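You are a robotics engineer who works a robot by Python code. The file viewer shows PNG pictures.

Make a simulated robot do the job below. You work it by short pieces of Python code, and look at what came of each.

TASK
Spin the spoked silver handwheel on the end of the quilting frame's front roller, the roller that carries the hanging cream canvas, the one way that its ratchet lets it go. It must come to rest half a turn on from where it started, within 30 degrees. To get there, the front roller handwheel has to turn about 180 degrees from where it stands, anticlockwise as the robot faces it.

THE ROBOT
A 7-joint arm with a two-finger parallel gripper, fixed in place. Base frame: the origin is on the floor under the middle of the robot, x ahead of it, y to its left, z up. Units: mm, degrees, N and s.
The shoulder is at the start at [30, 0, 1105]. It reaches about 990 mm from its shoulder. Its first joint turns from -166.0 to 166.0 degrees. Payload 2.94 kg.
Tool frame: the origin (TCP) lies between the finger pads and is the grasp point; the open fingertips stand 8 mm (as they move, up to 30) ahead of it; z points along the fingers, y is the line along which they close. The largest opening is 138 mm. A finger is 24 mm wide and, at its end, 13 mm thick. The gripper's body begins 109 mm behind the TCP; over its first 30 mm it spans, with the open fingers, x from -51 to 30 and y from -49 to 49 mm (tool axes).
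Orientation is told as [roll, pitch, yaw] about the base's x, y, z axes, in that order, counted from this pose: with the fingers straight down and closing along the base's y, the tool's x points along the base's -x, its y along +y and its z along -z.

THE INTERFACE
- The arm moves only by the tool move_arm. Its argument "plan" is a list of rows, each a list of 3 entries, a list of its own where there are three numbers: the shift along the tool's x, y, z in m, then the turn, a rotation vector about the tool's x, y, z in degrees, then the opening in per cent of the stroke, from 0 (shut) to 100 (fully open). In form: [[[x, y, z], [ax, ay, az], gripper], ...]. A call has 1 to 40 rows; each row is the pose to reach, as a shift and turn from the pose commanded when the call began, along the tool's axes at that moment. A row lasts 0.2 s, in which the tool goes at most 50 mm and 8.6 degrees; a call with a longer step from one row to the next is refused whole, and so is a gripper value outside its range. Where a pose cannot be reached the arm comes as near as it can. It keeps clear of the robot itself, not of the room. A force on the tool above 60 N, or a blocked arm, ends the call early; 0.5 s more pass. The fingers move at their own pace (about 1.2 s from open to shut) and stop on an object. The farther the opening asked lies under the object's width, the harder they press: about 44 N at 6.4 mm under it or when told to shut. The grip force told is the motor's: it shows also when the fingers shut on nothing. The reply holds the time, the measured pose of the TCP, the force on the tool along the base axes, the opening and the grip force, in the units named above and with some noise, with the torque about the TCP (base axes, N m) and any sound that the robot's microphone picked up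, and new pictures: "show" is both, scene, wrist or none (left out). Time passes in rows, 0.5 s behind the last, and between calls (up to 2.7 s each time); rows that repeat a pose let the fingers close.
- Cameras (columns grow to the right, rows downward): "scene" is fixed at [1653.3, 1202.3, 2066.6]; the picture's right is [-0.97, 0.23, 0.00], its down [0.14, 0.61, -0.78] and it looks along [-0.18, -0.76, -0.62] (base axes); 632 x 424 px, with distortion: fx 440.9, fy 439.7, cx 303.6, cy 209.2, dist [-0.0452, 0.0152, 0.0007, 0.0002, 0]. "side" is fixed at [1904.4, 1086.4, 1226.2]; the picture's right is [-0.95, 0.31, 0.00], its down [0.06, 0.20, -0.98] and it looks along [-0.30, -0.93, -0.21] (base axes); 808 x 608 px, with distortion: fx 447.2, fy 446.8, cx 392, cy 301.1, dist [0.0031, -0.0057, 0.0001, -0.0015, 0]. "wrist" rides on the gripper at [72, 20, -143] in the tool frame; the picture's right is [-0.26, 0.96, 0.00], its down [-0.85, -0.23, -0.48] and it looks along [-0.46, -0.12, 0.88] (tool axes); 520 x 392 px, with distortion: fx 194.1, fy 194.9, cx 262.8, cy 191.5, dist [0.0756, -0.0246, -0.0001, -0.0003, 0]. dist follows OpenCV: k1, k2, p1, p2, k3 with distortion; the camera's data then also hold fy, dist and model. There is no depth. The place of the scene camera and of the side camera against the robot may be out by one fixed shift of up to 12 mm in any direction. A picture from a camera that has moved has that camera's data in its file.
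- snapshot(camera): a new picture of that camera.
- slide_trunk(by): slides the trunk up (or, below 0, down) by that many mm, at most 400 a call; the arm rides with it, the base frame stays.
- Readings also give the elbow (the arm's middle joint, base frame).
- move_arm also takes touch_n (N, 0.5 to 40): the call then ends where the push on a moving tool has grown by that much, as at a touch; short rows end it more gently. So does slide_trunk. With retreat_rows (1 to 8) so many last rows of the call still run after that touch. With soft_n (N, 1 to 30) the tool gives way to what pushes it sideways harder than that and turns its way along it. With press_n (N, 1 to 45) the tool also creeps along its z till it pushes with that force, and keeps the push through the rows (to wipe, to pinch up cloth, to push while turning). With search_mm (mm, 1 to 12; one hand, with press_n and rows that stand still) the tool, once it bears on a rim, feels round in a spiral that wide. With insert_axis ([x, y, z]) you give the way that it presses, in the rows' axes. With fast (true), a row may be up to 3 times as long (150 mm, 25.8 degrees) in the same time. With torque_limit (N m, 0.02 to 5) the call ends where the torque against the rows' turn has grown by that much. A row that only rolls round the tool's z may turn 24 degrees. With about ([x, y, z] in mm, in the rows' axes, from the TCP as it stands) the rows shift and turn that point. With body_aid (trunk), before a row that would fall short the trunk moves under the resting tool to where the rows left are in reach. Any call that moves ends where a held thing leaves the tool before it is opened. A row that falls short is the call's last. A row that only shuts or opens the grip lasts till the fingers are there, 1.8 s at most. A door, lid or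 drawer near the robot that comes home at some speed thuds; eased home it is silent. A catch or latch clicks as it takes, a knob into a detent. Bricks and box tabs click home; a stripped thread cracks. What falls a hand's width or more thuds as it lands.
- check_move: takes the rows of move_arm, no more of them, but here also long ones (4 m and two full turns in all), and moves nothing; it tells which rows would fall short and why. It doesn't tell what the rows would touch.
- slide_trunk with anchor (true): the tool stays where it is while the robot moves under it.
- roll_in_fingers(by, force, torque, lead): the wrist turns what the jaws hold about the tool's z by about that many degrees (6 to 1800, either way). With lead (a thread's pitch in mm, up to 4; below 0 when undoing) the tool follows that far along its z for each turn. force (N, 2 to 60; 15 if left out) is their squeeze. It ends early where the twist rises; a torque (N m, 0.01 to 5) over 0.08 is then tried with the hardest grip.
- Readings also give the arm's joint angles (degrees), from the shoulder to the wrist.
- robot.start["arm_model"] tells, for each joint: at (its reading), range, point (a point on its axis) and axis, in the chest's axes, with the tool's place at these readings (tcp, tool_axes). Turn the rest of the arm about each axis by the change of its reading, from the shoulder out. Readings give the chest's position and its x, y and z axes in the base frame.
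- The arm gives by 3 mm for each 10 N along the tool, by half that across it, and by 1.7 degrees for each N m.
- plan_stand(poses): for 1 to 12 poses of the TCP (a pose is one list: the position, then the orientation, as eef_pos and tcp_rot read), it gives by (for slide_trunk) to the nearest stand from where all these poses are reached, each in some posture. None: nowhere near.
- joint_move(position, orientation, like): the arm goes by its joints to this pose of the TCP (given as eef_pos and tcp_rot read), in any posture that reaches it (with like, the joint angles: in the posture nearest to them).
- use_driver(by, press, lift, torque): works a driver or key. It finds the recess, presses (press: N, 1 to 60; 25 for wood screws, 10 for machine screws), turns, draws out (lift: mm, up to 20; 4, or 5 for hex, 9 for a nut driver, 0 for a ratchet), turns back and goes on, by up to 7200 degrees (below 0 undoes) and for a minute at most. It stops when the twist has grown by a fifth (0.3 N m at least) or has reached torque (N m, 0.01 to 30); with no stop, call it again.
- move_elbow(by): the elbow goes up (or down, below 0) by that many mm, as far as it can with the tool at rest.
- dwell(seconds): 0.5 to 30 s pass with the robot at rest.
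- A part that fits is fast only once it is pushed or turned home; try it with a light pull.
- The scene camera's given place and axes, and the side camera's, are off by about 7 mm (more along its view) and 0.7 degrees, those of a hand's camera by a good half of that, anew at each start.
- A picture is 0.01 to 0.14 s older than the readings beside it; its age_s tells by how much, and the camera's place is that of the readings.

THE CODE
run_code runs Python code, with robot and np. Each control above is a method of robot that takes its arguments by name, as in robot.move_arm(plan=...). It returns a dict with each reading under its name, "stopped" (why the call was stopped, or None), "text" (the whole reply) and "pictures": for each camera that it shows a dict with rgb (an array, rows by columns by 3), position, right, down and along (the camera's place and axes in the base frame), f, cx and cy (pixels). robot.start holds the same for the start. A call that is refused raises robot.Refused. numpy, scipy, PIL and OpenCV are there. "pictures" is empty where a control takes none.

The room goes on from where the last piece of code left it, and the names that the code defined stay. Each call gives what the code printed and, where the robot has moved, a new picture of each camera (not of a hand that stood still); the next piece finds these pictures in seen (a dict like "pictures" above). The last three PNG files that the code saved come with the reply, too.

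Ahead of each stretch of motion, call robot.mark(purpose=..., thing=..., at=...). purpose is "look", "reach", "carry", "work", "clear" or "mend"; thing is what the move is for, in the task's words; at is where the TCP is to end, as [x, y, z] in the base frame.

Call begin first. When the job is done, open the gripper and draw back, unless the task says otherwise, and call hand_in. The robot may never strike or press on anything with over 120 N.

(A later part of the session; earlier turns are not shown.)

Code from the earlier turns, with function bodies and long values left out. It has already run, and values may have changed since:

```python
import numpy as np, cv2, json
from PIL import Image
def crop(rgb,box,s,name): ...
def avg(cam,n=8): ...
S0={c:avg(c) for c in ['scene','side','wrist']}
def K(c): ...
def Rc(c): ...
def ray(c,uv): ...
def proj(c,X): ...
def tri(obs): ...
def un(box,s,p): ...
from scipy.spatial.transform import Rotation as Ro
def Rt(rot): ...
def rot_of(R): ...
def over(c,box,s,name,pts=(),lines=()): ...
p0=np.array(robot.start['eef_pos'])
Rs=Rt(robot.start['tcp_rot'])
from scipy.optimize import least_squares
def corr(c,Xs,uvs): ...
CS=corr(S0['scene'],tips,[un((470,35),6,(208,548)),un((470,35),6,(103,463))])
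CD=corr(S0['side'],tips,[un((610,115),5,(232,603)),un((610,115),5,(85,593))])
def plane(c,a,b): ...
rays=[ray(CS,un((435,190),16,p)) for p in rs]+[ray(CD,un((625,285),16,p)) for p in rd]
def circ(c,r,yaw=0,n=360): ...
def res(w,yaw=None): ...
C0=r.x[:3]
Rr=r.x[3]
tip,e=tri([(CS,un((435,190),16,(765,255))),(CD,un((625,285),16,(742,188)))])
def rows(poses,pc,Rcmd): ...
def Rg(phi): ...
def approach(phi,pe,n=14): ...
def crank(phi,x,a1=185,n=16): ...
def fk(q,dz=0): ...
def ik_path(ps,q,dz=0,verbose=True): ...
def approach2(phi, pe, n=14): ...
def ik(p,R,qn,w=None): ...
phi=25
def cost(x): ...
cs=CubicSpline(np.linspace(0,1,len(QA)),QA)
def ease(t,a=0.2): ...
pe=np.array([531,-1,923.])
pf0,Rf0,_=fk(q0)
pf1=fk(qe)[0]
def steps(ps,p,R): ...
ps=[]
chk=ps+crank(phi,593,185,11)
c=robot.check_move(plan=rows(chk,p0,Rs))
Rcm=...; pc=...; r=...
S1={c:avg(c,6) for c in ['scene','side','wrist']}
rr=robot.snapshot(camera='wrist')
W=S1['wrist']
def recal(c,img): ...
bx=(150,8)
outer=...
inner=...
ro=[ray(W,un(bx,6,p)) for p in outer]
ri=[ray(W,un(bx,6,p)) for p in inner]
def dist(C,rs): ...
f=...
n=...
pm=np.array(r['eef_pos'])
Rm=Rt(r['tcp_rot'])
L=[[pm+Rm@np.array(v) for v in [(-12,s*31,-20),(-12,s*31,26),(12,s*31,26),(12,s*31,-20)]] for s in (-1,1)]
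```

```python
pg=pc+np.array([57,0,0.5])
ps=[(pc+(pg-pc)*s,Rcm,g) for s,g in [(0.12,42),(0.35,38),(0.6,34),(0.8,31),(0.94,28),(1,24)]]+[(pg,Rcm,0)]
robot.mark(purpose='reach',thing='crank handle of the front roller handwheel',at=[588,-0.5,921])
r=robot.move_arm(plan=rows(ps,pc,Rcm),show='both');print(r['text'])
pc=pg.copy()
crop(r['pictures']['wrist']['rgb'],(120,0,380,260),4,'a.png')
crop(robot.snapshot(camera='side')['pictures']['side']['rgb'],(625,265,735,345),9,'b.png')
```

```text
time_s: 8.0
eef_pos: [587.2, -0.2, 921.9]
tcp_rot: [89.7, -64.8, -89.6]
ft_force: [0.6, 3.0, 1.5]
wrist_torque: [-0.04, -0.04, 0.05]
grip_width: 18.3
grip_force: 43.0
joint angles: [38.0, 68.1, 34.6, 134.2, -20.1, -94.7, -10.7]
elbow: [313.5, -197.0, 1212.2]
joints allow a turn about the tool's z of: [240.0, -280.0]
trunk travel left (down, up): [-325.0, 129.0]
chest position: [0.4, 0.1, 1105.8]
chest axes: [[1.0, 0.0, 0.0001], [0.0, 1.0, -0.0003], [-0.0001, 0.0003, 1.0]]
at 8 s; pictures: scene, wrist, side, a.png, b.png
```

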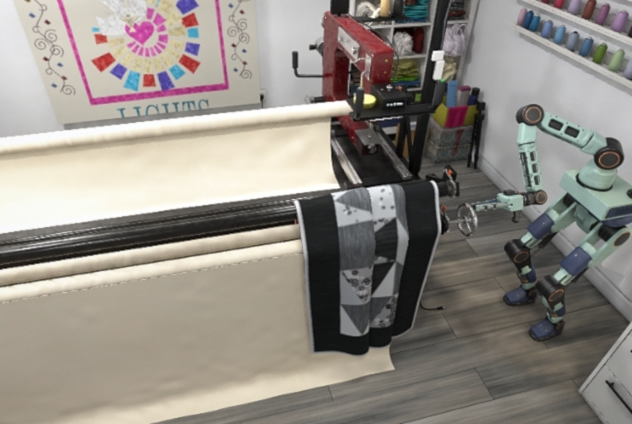

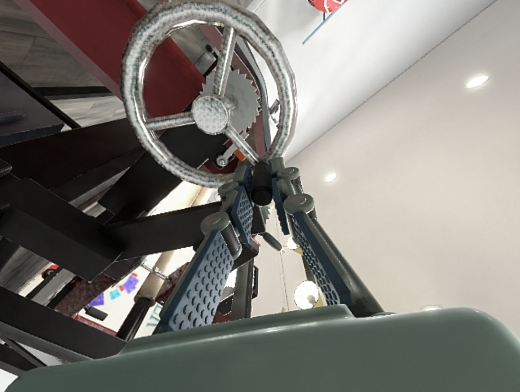

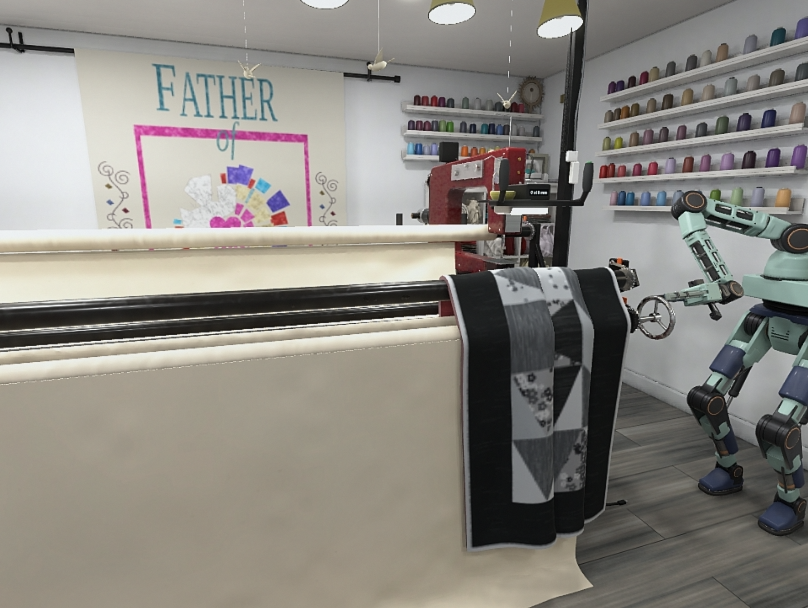

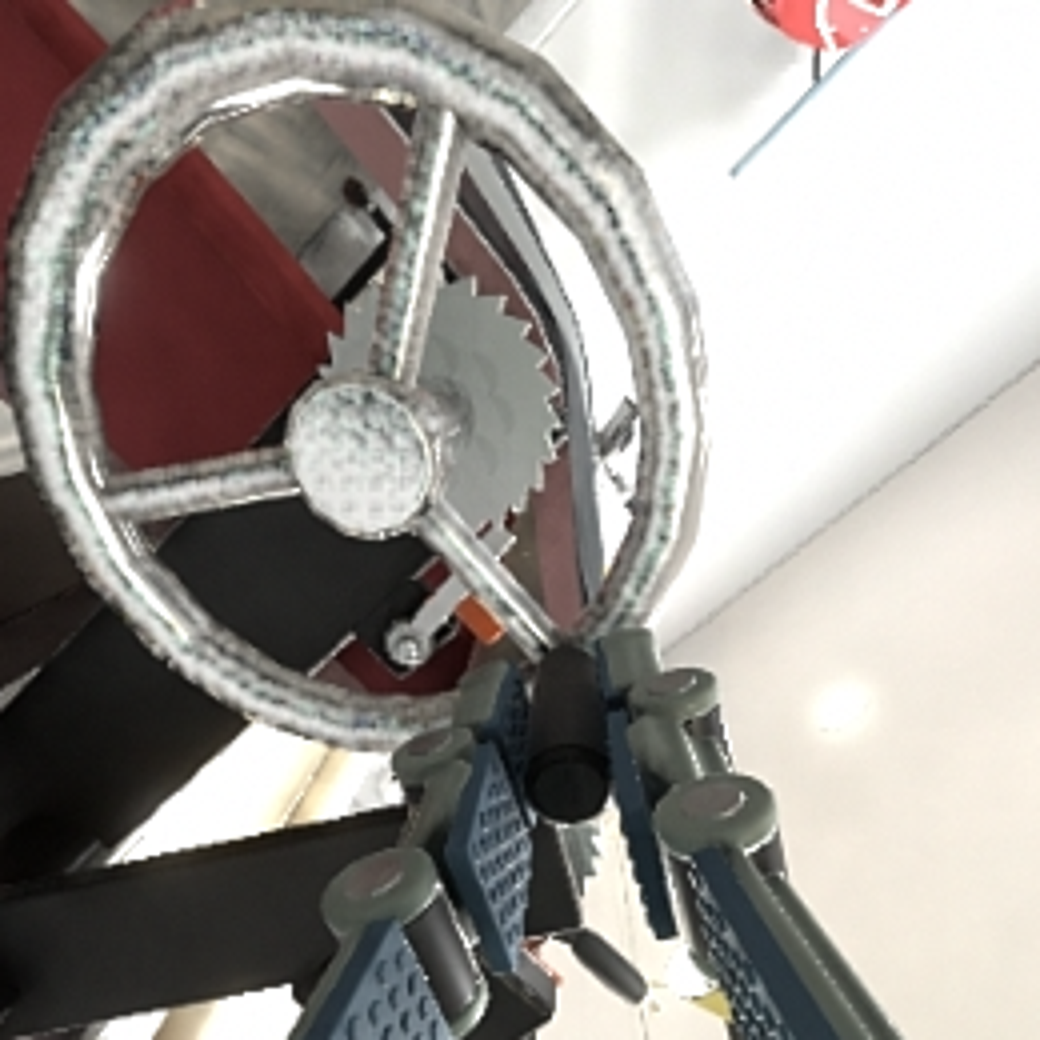

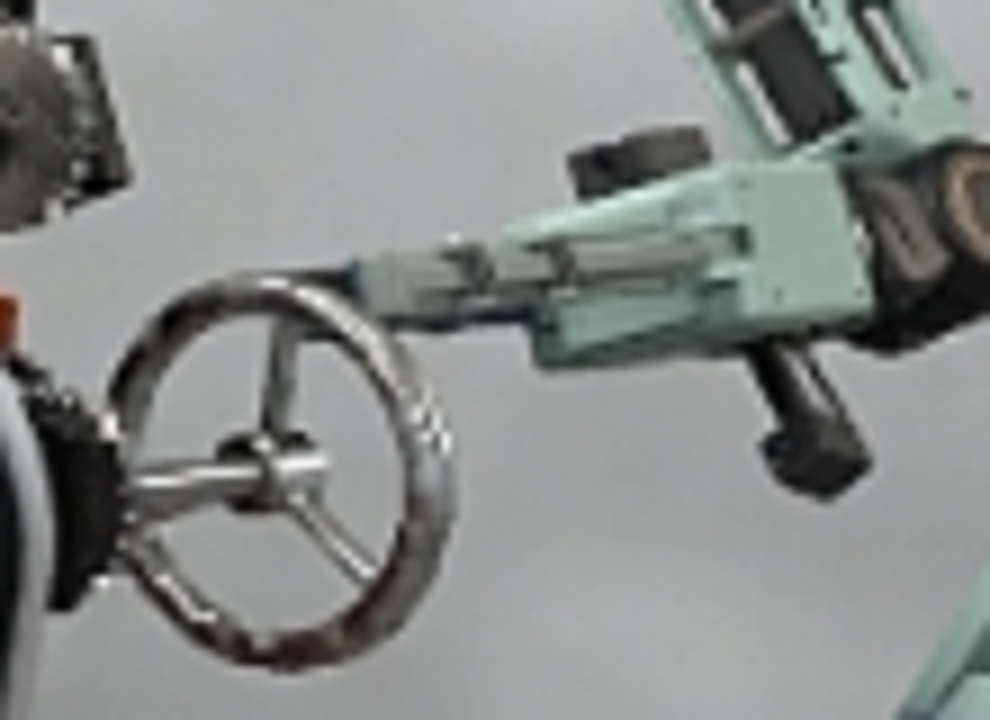

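```python
W2=avg('wrist',6)
b2=(120,0)
outer2=[(230,3),(60,110),(8,270),(20,450),(85,580),(200,690),(330,745),(665,590),(706,430),(698,300),(640,170),(520,55),(400,12)]
inner2=[(300,95),(170,165),(105,270),(95,400),(160,555),(270,660),(380,693),(595,600),(638,480),(630,360),(585,250),(520,168)]
r2=[ray(W2,un(b2,4,p)) for p in outer2+inner2]
f=least_squares(lambda w:dist(circ(w[:3],w[4],0,3000),ro+ri+r2)-w[3],[636,-1,853,7.5,67]);print(f.x.round(1),np.abs(f.fun).max())
for n,p,xs in [('hub face',(358,455),(615,620,625)),('tip',(567,785),(570,575,580))]:
    o,d=ray(W2,un(b2,4,p));print(n,[(o+d*(x-o[0])/d[0]).round(1) for x in xs])
Cc=np.array([pc[0],pc[1],pc[2]-68.3]);pstart=pc.copy();Rstart=Rcm.copy()
def arc(a,C=None):
    C=Cc if C is None else C
    M=Ro.from_euler('x',-a,degrees=True).as_matrix();return (C+M@(pstart-C),M@Rstart,0)
chk=[arc(a) for a in np.linspace(0,188,25)[1:]];chk.append((chk[-1][0]-[58,0,0],chk[-1][1],40))
print(chk[5][0],chk[-2][0]);print(robot.check_move(plan=rows(chk,pc,Rcm))['text'])
```

```text
[629.5   1.3 851.4   7.4  65.8] 3.323788154791214
hub face [array([615. ,   3.3, 849.3]), array([620. ,   2. , 848.9]), array([6.250e+02, 6.000e-01, 8.485e+02])]
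tip [array([570. ,   2.5, 915.8]), array([5.750e+02, 6.000e-01, 9.179e+02]), array([580. ,  -1.2, 920.1])]
[588.          48.95145782 901.78048799] [588.        -10.5055228 787.5646909]
every row is in reach
at 8 s; pictures: scene, wrist, side
```

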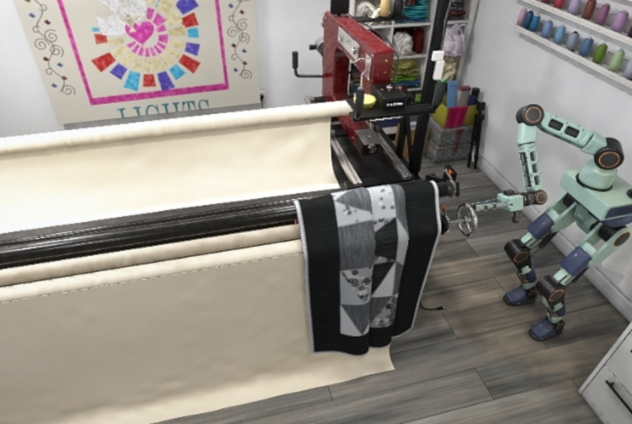

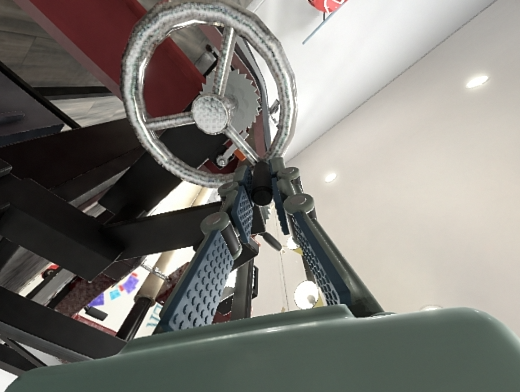

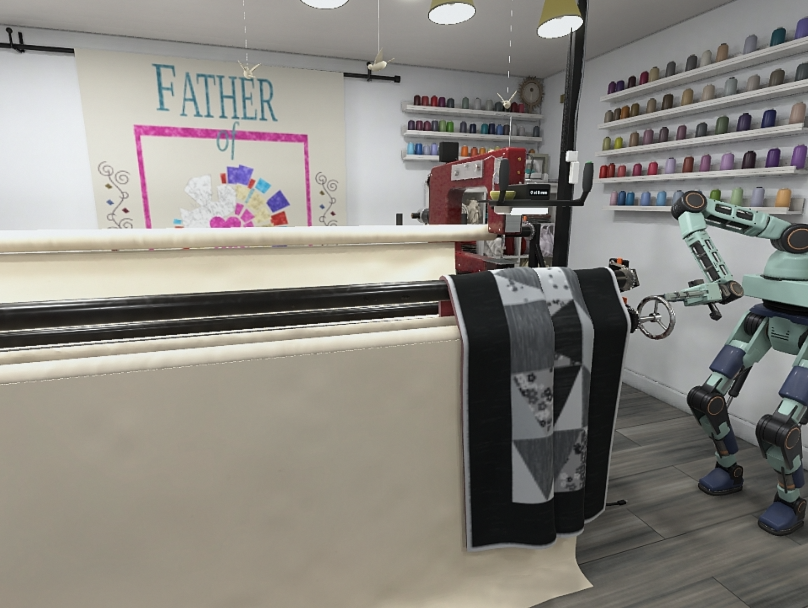

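```python
Cc=pstart+np.array([0,1,-68.6])
A=[2,6,12,19,26,33,40,47,54,61,67,72,75]
ps=[arc(a) for a in A]
robot.mark(purpose='work',thing='front roller handwheel',at=ps[-1][0].round(1).tolist())
r=robot.move_arm(plan=rows(ps,pc,Rcm),show='both');print(r['text']);print(ps[-1][0])
if r['stopped'] is None: pc,Rcm=ps[-1][0].copy(),ps[-1][1].copy()
crop(r['pictures']['wrist']['rgb'],(120,0,380,260),4,'a.png')
crop(robot.snapshot(camera='side')['pictures']['side']['rgb'],(625,265,735,345),9,'b.png')
```

```text
time_s: 11.0
eef_pos: [586.8, 62.4, 874.7]
tcp_rot: [-90.3, -40.4, 90.0]
ft_force: [-0.5, -7.1, 5.1]
wrist_torque: [0.38, 0.01, -0.04]
grip_width: 18.3
grip_force: 44.0
joint angles: [7.9, 68.6, 18.0, 128.0, -1.0, -105.5, -66.6]
elbow: [374.7, -39.0, 1206.7]
joints allow a turn about the tool's z of: [300.0, -200.0]
trunk travel left (down, up): [-325.0, 129.0]
chest position: [-0.9, -0.2, 1103.6]
chest axes: [[1.0, 0.0, 0.0006], [0.0, 1.0, 0.0008], [-0.0006, -0.0008, 1.0]]
[588.          66.00369264 873.62091232]
at 11 s; pictures: scene, wrist, side, a.png, b.png
```

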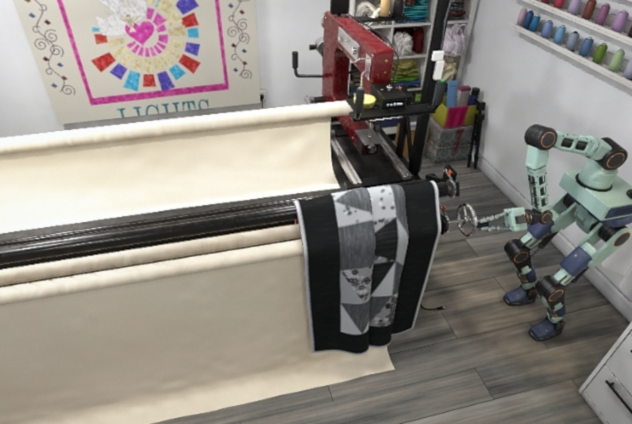

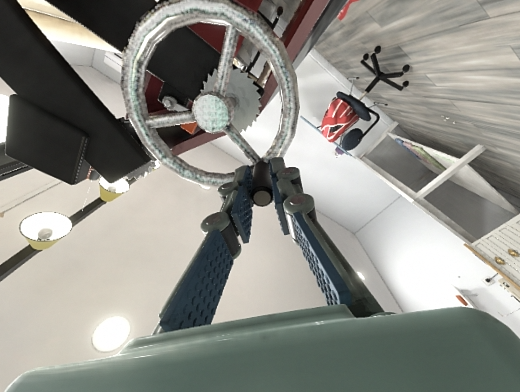

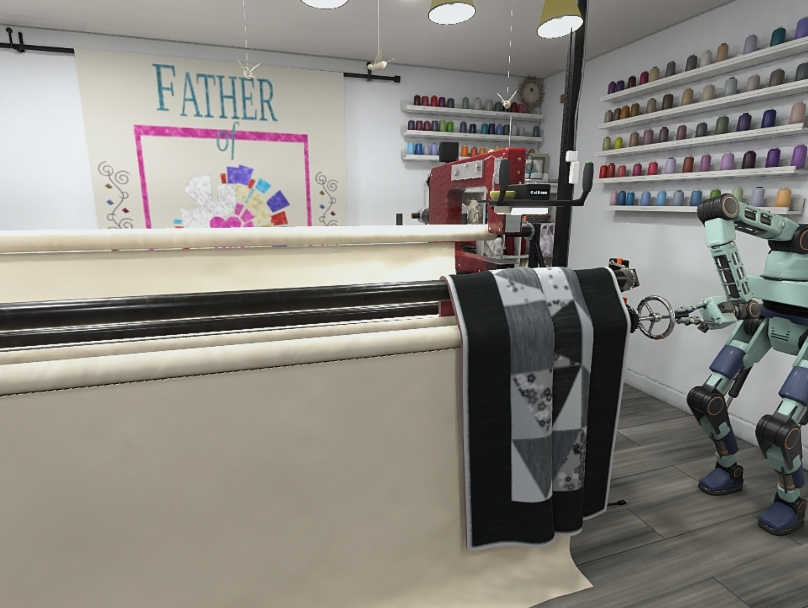

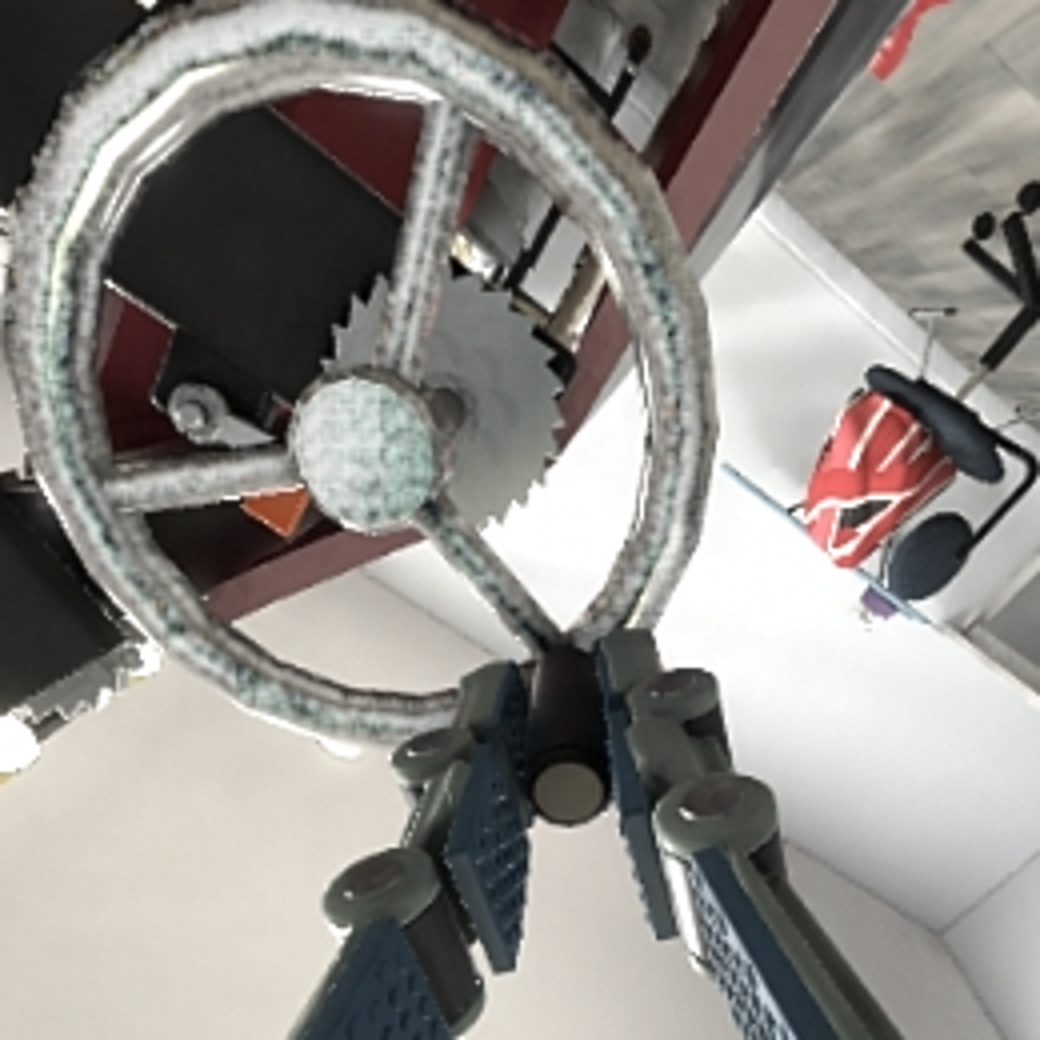

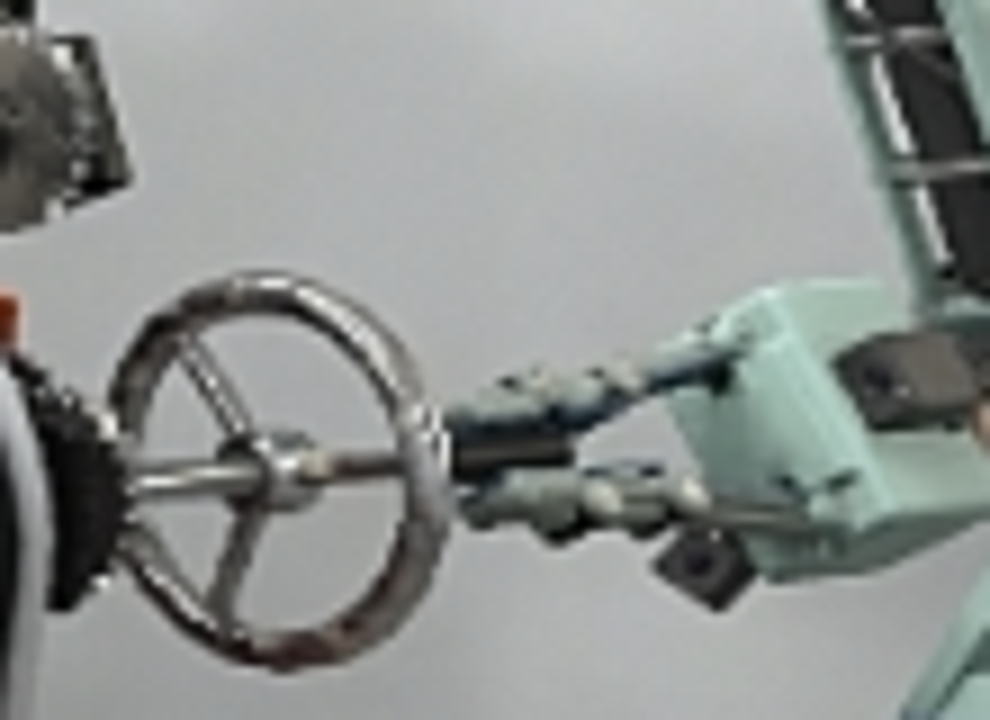

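```python
A=[77,81,87,94,101,108,115,122,129,136,143,150,157,164,171,177,181,183]
ps=[]
for a in A:
    p,R,g=arc(a);s=min(1,(a-75)/40);ps.append((p+s*np.array([0,-1.5,1.0]),R,0))
robot.mark(purpose='work',thing='front roller handwheel',at=ps[-1][0].round(1).tolist())
r=robot.move_arm(plan=rows(ps,pc,Rcm),show='both');print(r['text']);print(ps[-1][0])
if r['stopped'] is None: pc,Rcm=ps[-1][0].copy(),ps[-1][1].copy()
crop(r['pictures']['wrist']['rgb'],(120,0,380,260),4,'a.png')
crop(robot.snapshot(camera='side')['pictures']['side']['rgb'],(625,275,735,355),9,'b.png')
```

```text
time_s: 15.5
eef_pos: [587.1, 1.3, 792.7]
tcp_rot: [-91.5, 67.1, 89.3]
ft_force: [-2.6, 11.1, 13.4]
wrist_torque: [0.59, 0.1, -0.02]
grip_width: 18.3
grip_force: 43.8
joint angles: [-20.1, 83.7, -16.2, 117.0, 17.6, -105.3, -135.6]
elbow: [371.5, 114.4, 1114.4]
joints allow a turn about the tool's z of: [360.0, -80.0]
trunk travel left (down, up): [-325.0, 129.0]
chest position: [0.2, 1.4, 1108.3]
chest axes: [[1.0, 0.0, 0.0013], [0.0, 1.0, -0.0006], [-0.0013, 0.0006, 1.0]]
[588.          -4.09161706 787.34167796]
at 15 s; pictures: scene, wrist, side, a.png, b.png
```

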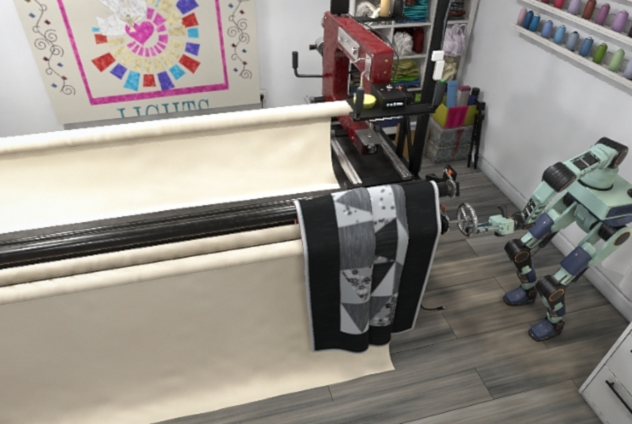

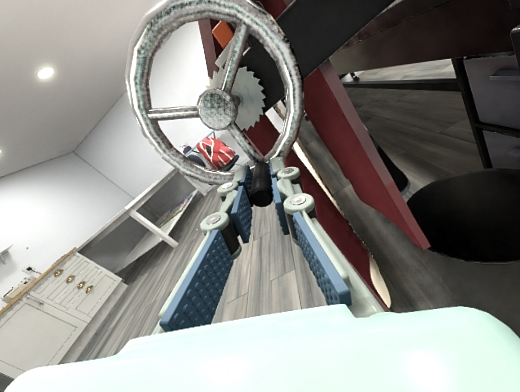

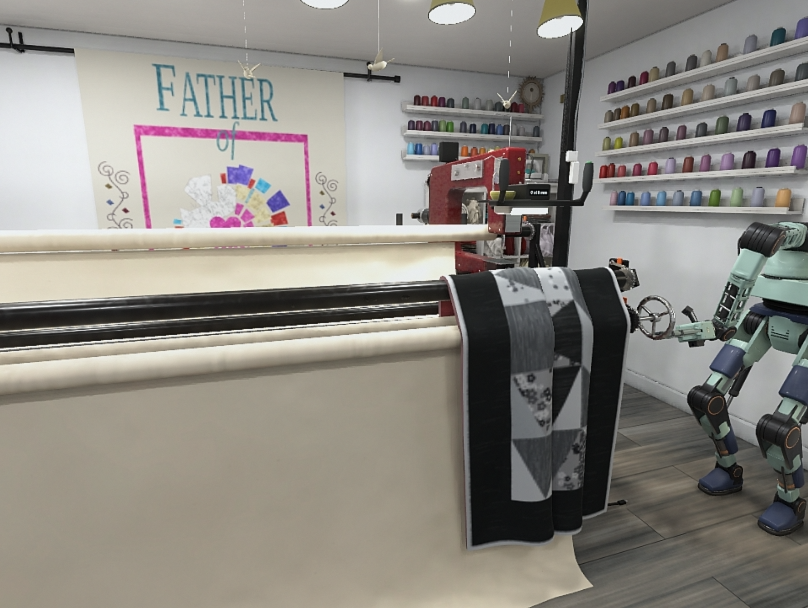

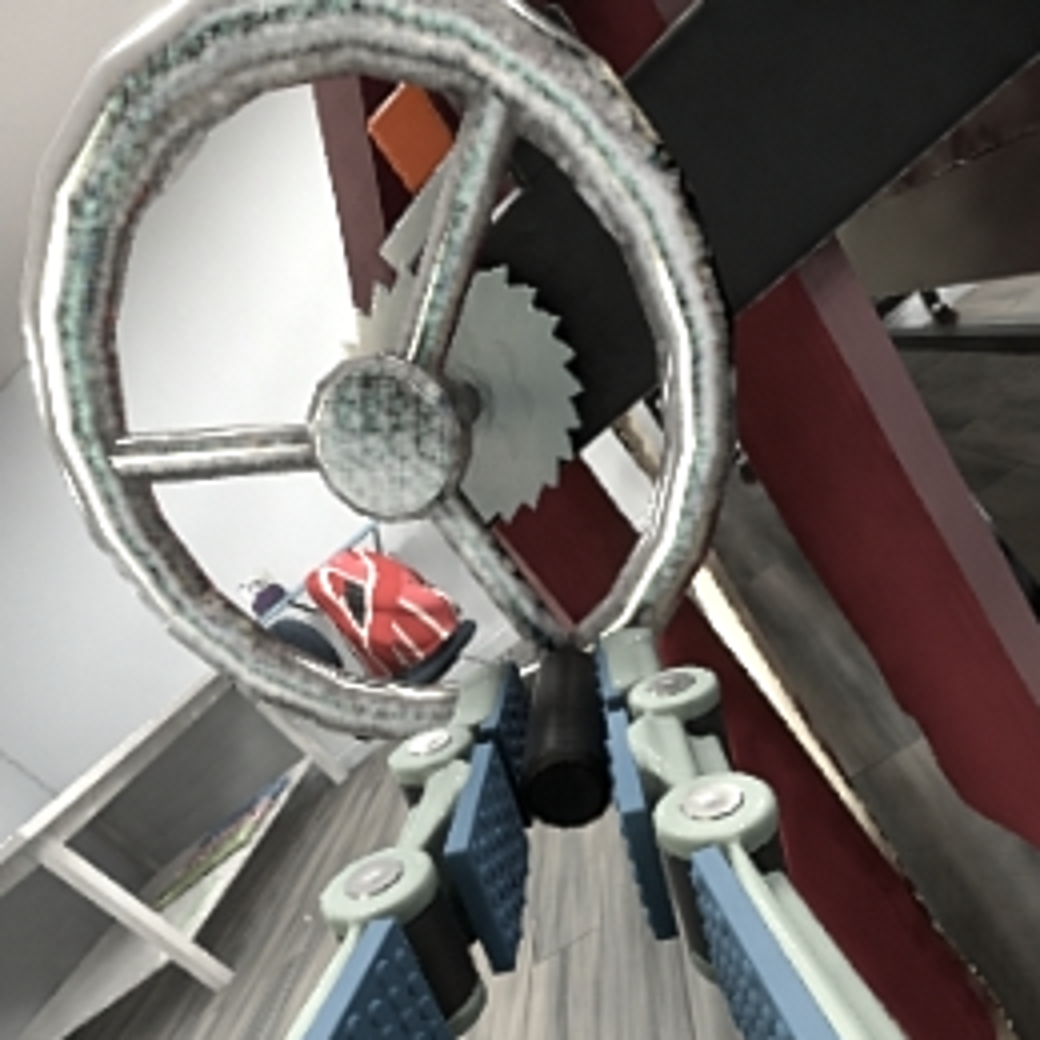

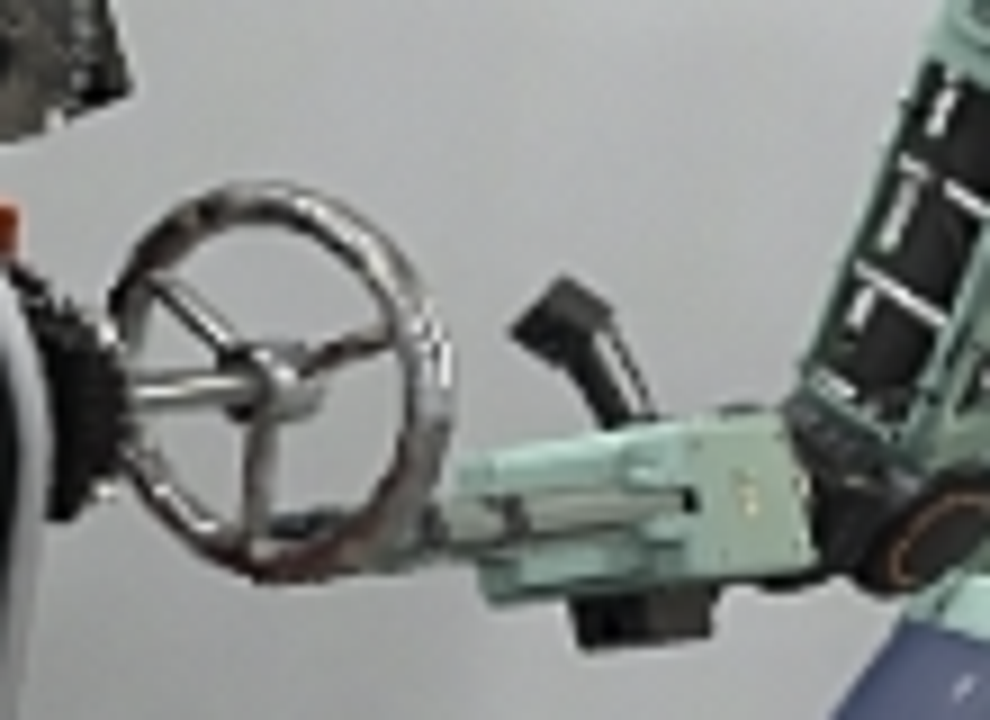

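```python
def ang(c,uv,x=637):
    o,d=ray(c,uv);X=o+d*(x-o[0])/d[0];return np.degrees(np.arctan2(X[1]-C0[1],X[2]-C0[2]))%360
print([round(ang(CD,un((625,275),9,p)),1) for p in [(255,545),(392,338),(152,283)]])
pm=np.array(r['eef_pos']);pb=np.array([pc[0],pm[1]-1.5,pm[2]-1.5])
ps=[(pb,Rcm,12),(pb,Rcm,32)]
for dx,t,dz,g in [(6,0,0,42),(20,0,0,54),(38,1,0,66),(56,4,-2,78),(74,9,-7,90),(91,14,-14,100),(104,19,-21,100),(112,22,-26,100),(115,23,-28,100)]:
    ps.append((pb+[-dx,0,dz],Ro.from_euler('y',t,degrees=True).as_matrix()@Rcm,g))
print(steps(ps,pc,Rcm),ps[-1][1][:,2])
c=robot.check_move(plan=rows(ps,pc,Rcm));print(c['text'])
if 'every row' in c['text']:
    robot.mark(purpose='clear',thing='front roller handwheel',at=ps[-1][0].round(1).tolist())
    r=robot.move_arm(plan=rows(ps,pc,Rcm),show='both');print(r['text'])
    pc,Rcm=ps[-1][0].copy(),ps[-1][1].copy()
    S2={c:avg(c,5) for c in ['scene','side','wrist']}
    crop(S2['side']['rgb'],(625,285,685,345),16,'b.png')
```

```text
[np.float64(177.3), np.float64(59.6), np.float64(294.8)]
(np.float64(18.681541692269406), np.float64(5.000000000000002)) [ 9.20504853e-01  1.16209167e-17 -3.90731128e-01]
every row is in reach
time_s: 18.1
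eef_pos: [470.1, -1.7, 762.0]
tcp_rot: [-41.4, 58.7, 133.9]
ft_force: [-0.9, 0.1, 0.6]
wrist_torque: [0.02, 0.01, -0.01]
grip_width: 137.7
grip_force: 0.1
joint angles: [-23.6, 77.2, -15.6, 139.7, 11.9, -98.2, -134.1]
elbow: [363.1, 135.6, 1160.0]
joints allow a turn about the tool's z of: [360.0, -100.0]
trunk travel left (down, up): [-329.0, 124.0]
chest position: [0.1, 0.0, 1111.9]
chest axes: [[1.0, 0.0, 0.0], [0.0, 1.0, 0.0], [0.0, 0.0, 1.0]]
at 18 s; pictures: scene, wrist, side, b.png
```

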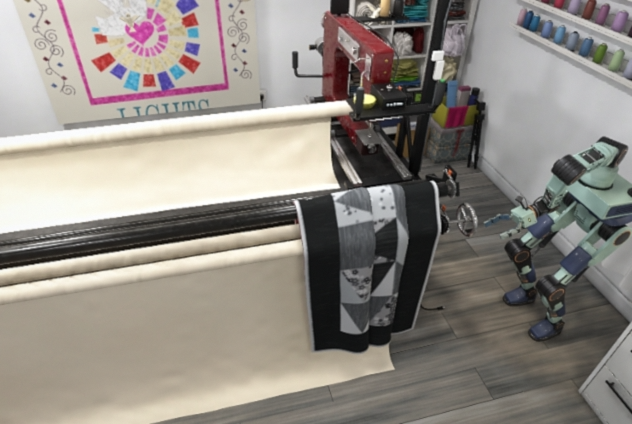

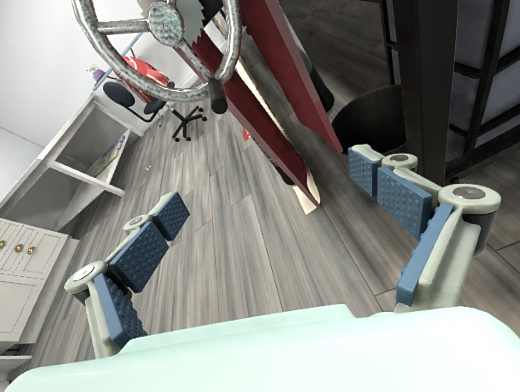

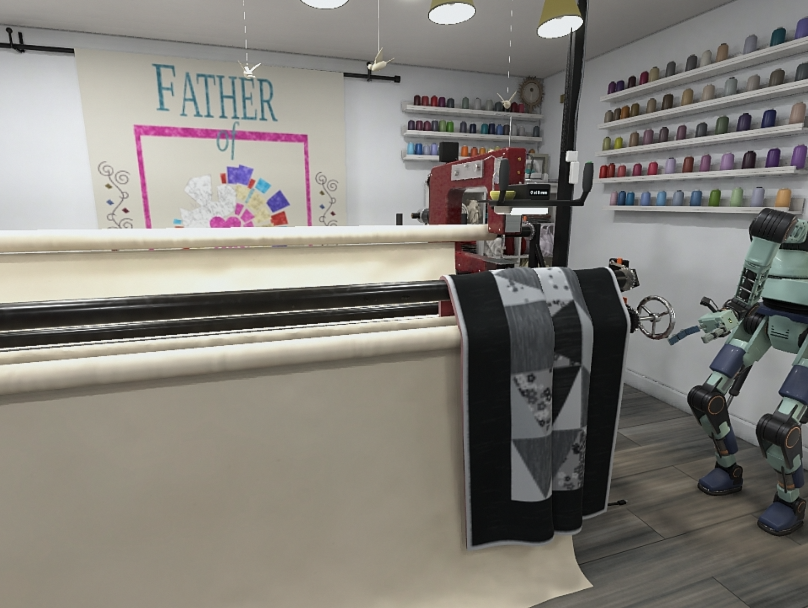

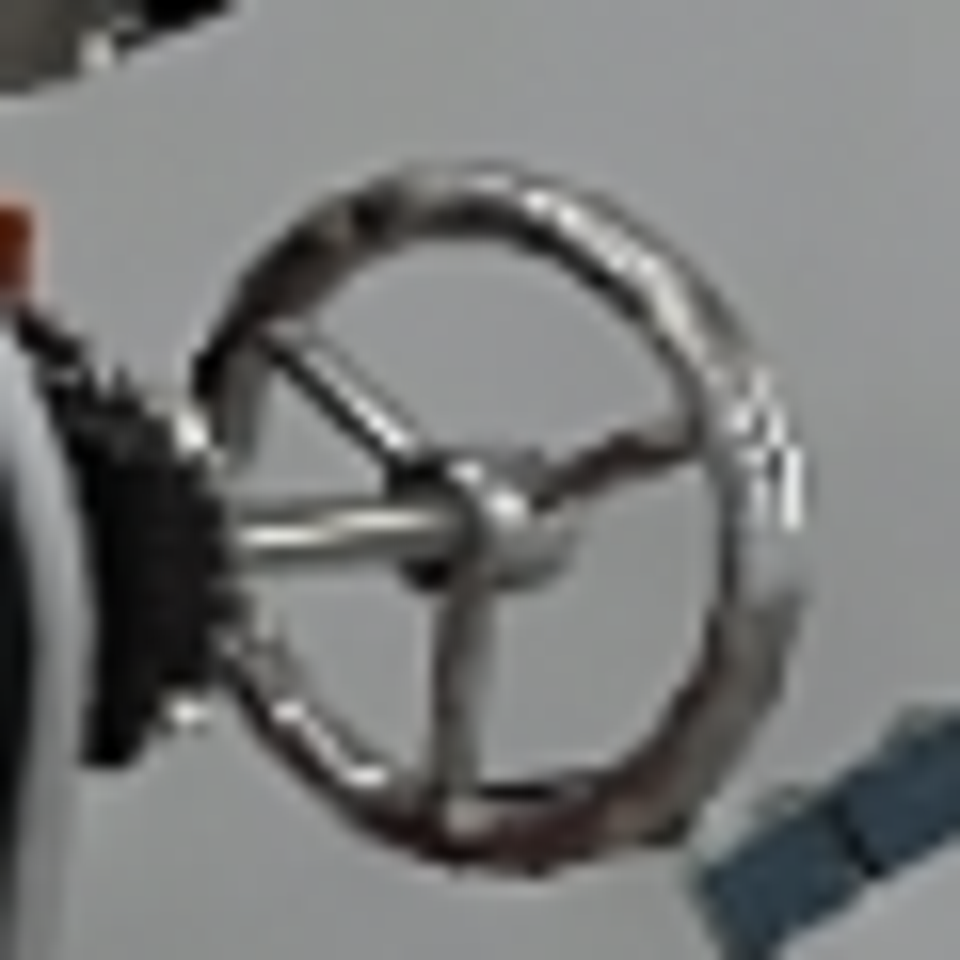

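```python
print([round(float(ang(CD,un((625,285),16,p))),1) for p in [(455,795),(700,432),(272,335)]])
a=np.hstack([S0['side']['rgb'][220:608,420:720],S2['side']['rgb'][220:608,420:720]]);Image.fromarray(a).resize((1200,776),Image.BICUBIC).save('a.png')
a=np.hstack([S0['scene']['rgb'][80:400,270:500],S2['scene']['rgb'][80:400,270:500]]);Image.fromarray(a).resize((1380,960),Image.BICUBIC).save('c.png')
```

```text
[177.3, 58.0, 296.4]
at 18 s; pictures: a.png, c.png
```

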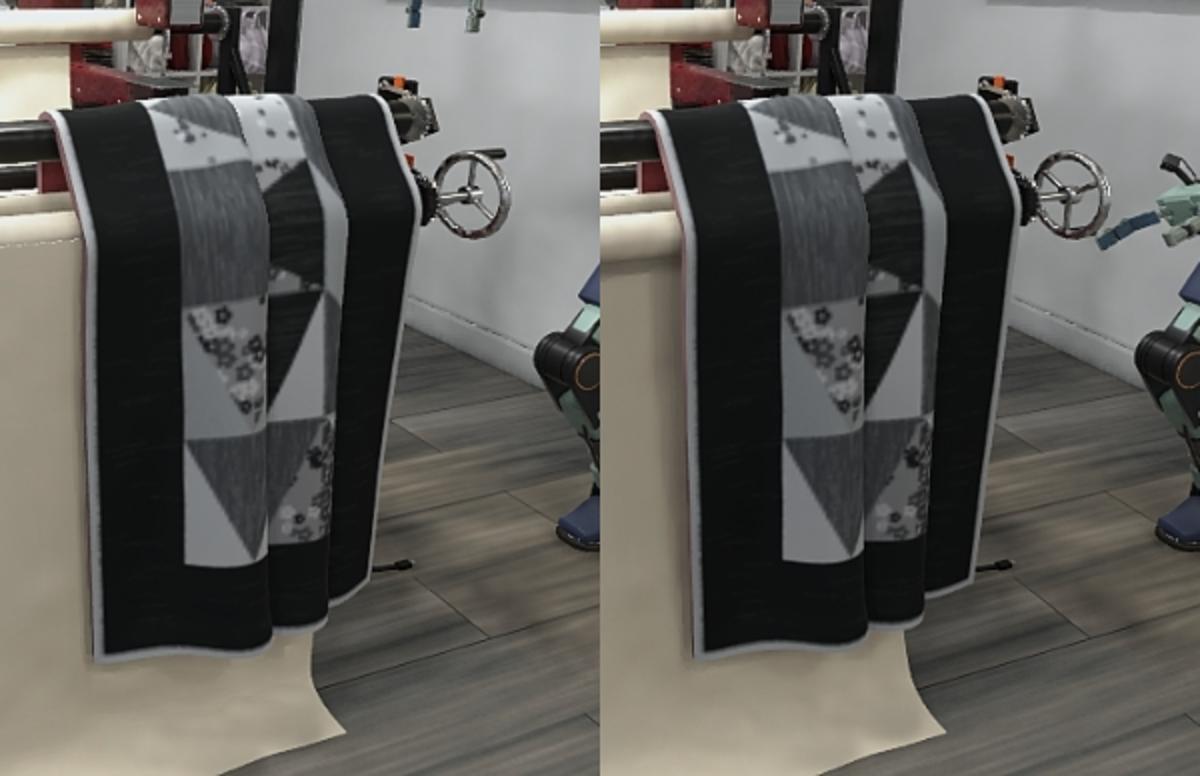

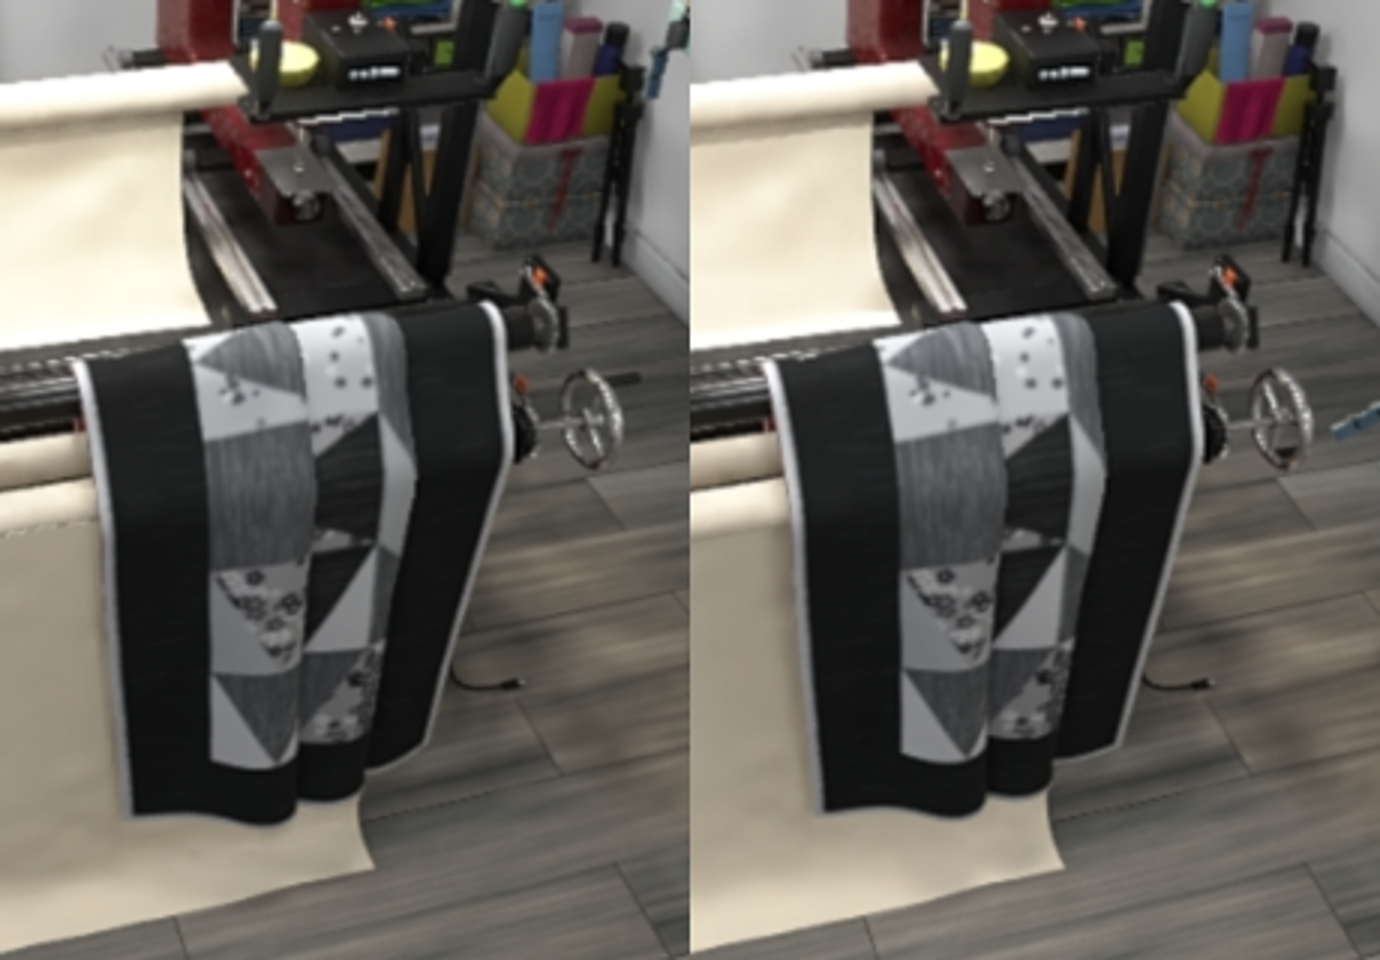

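Request:
hand_in()

```text
Handed in.
```

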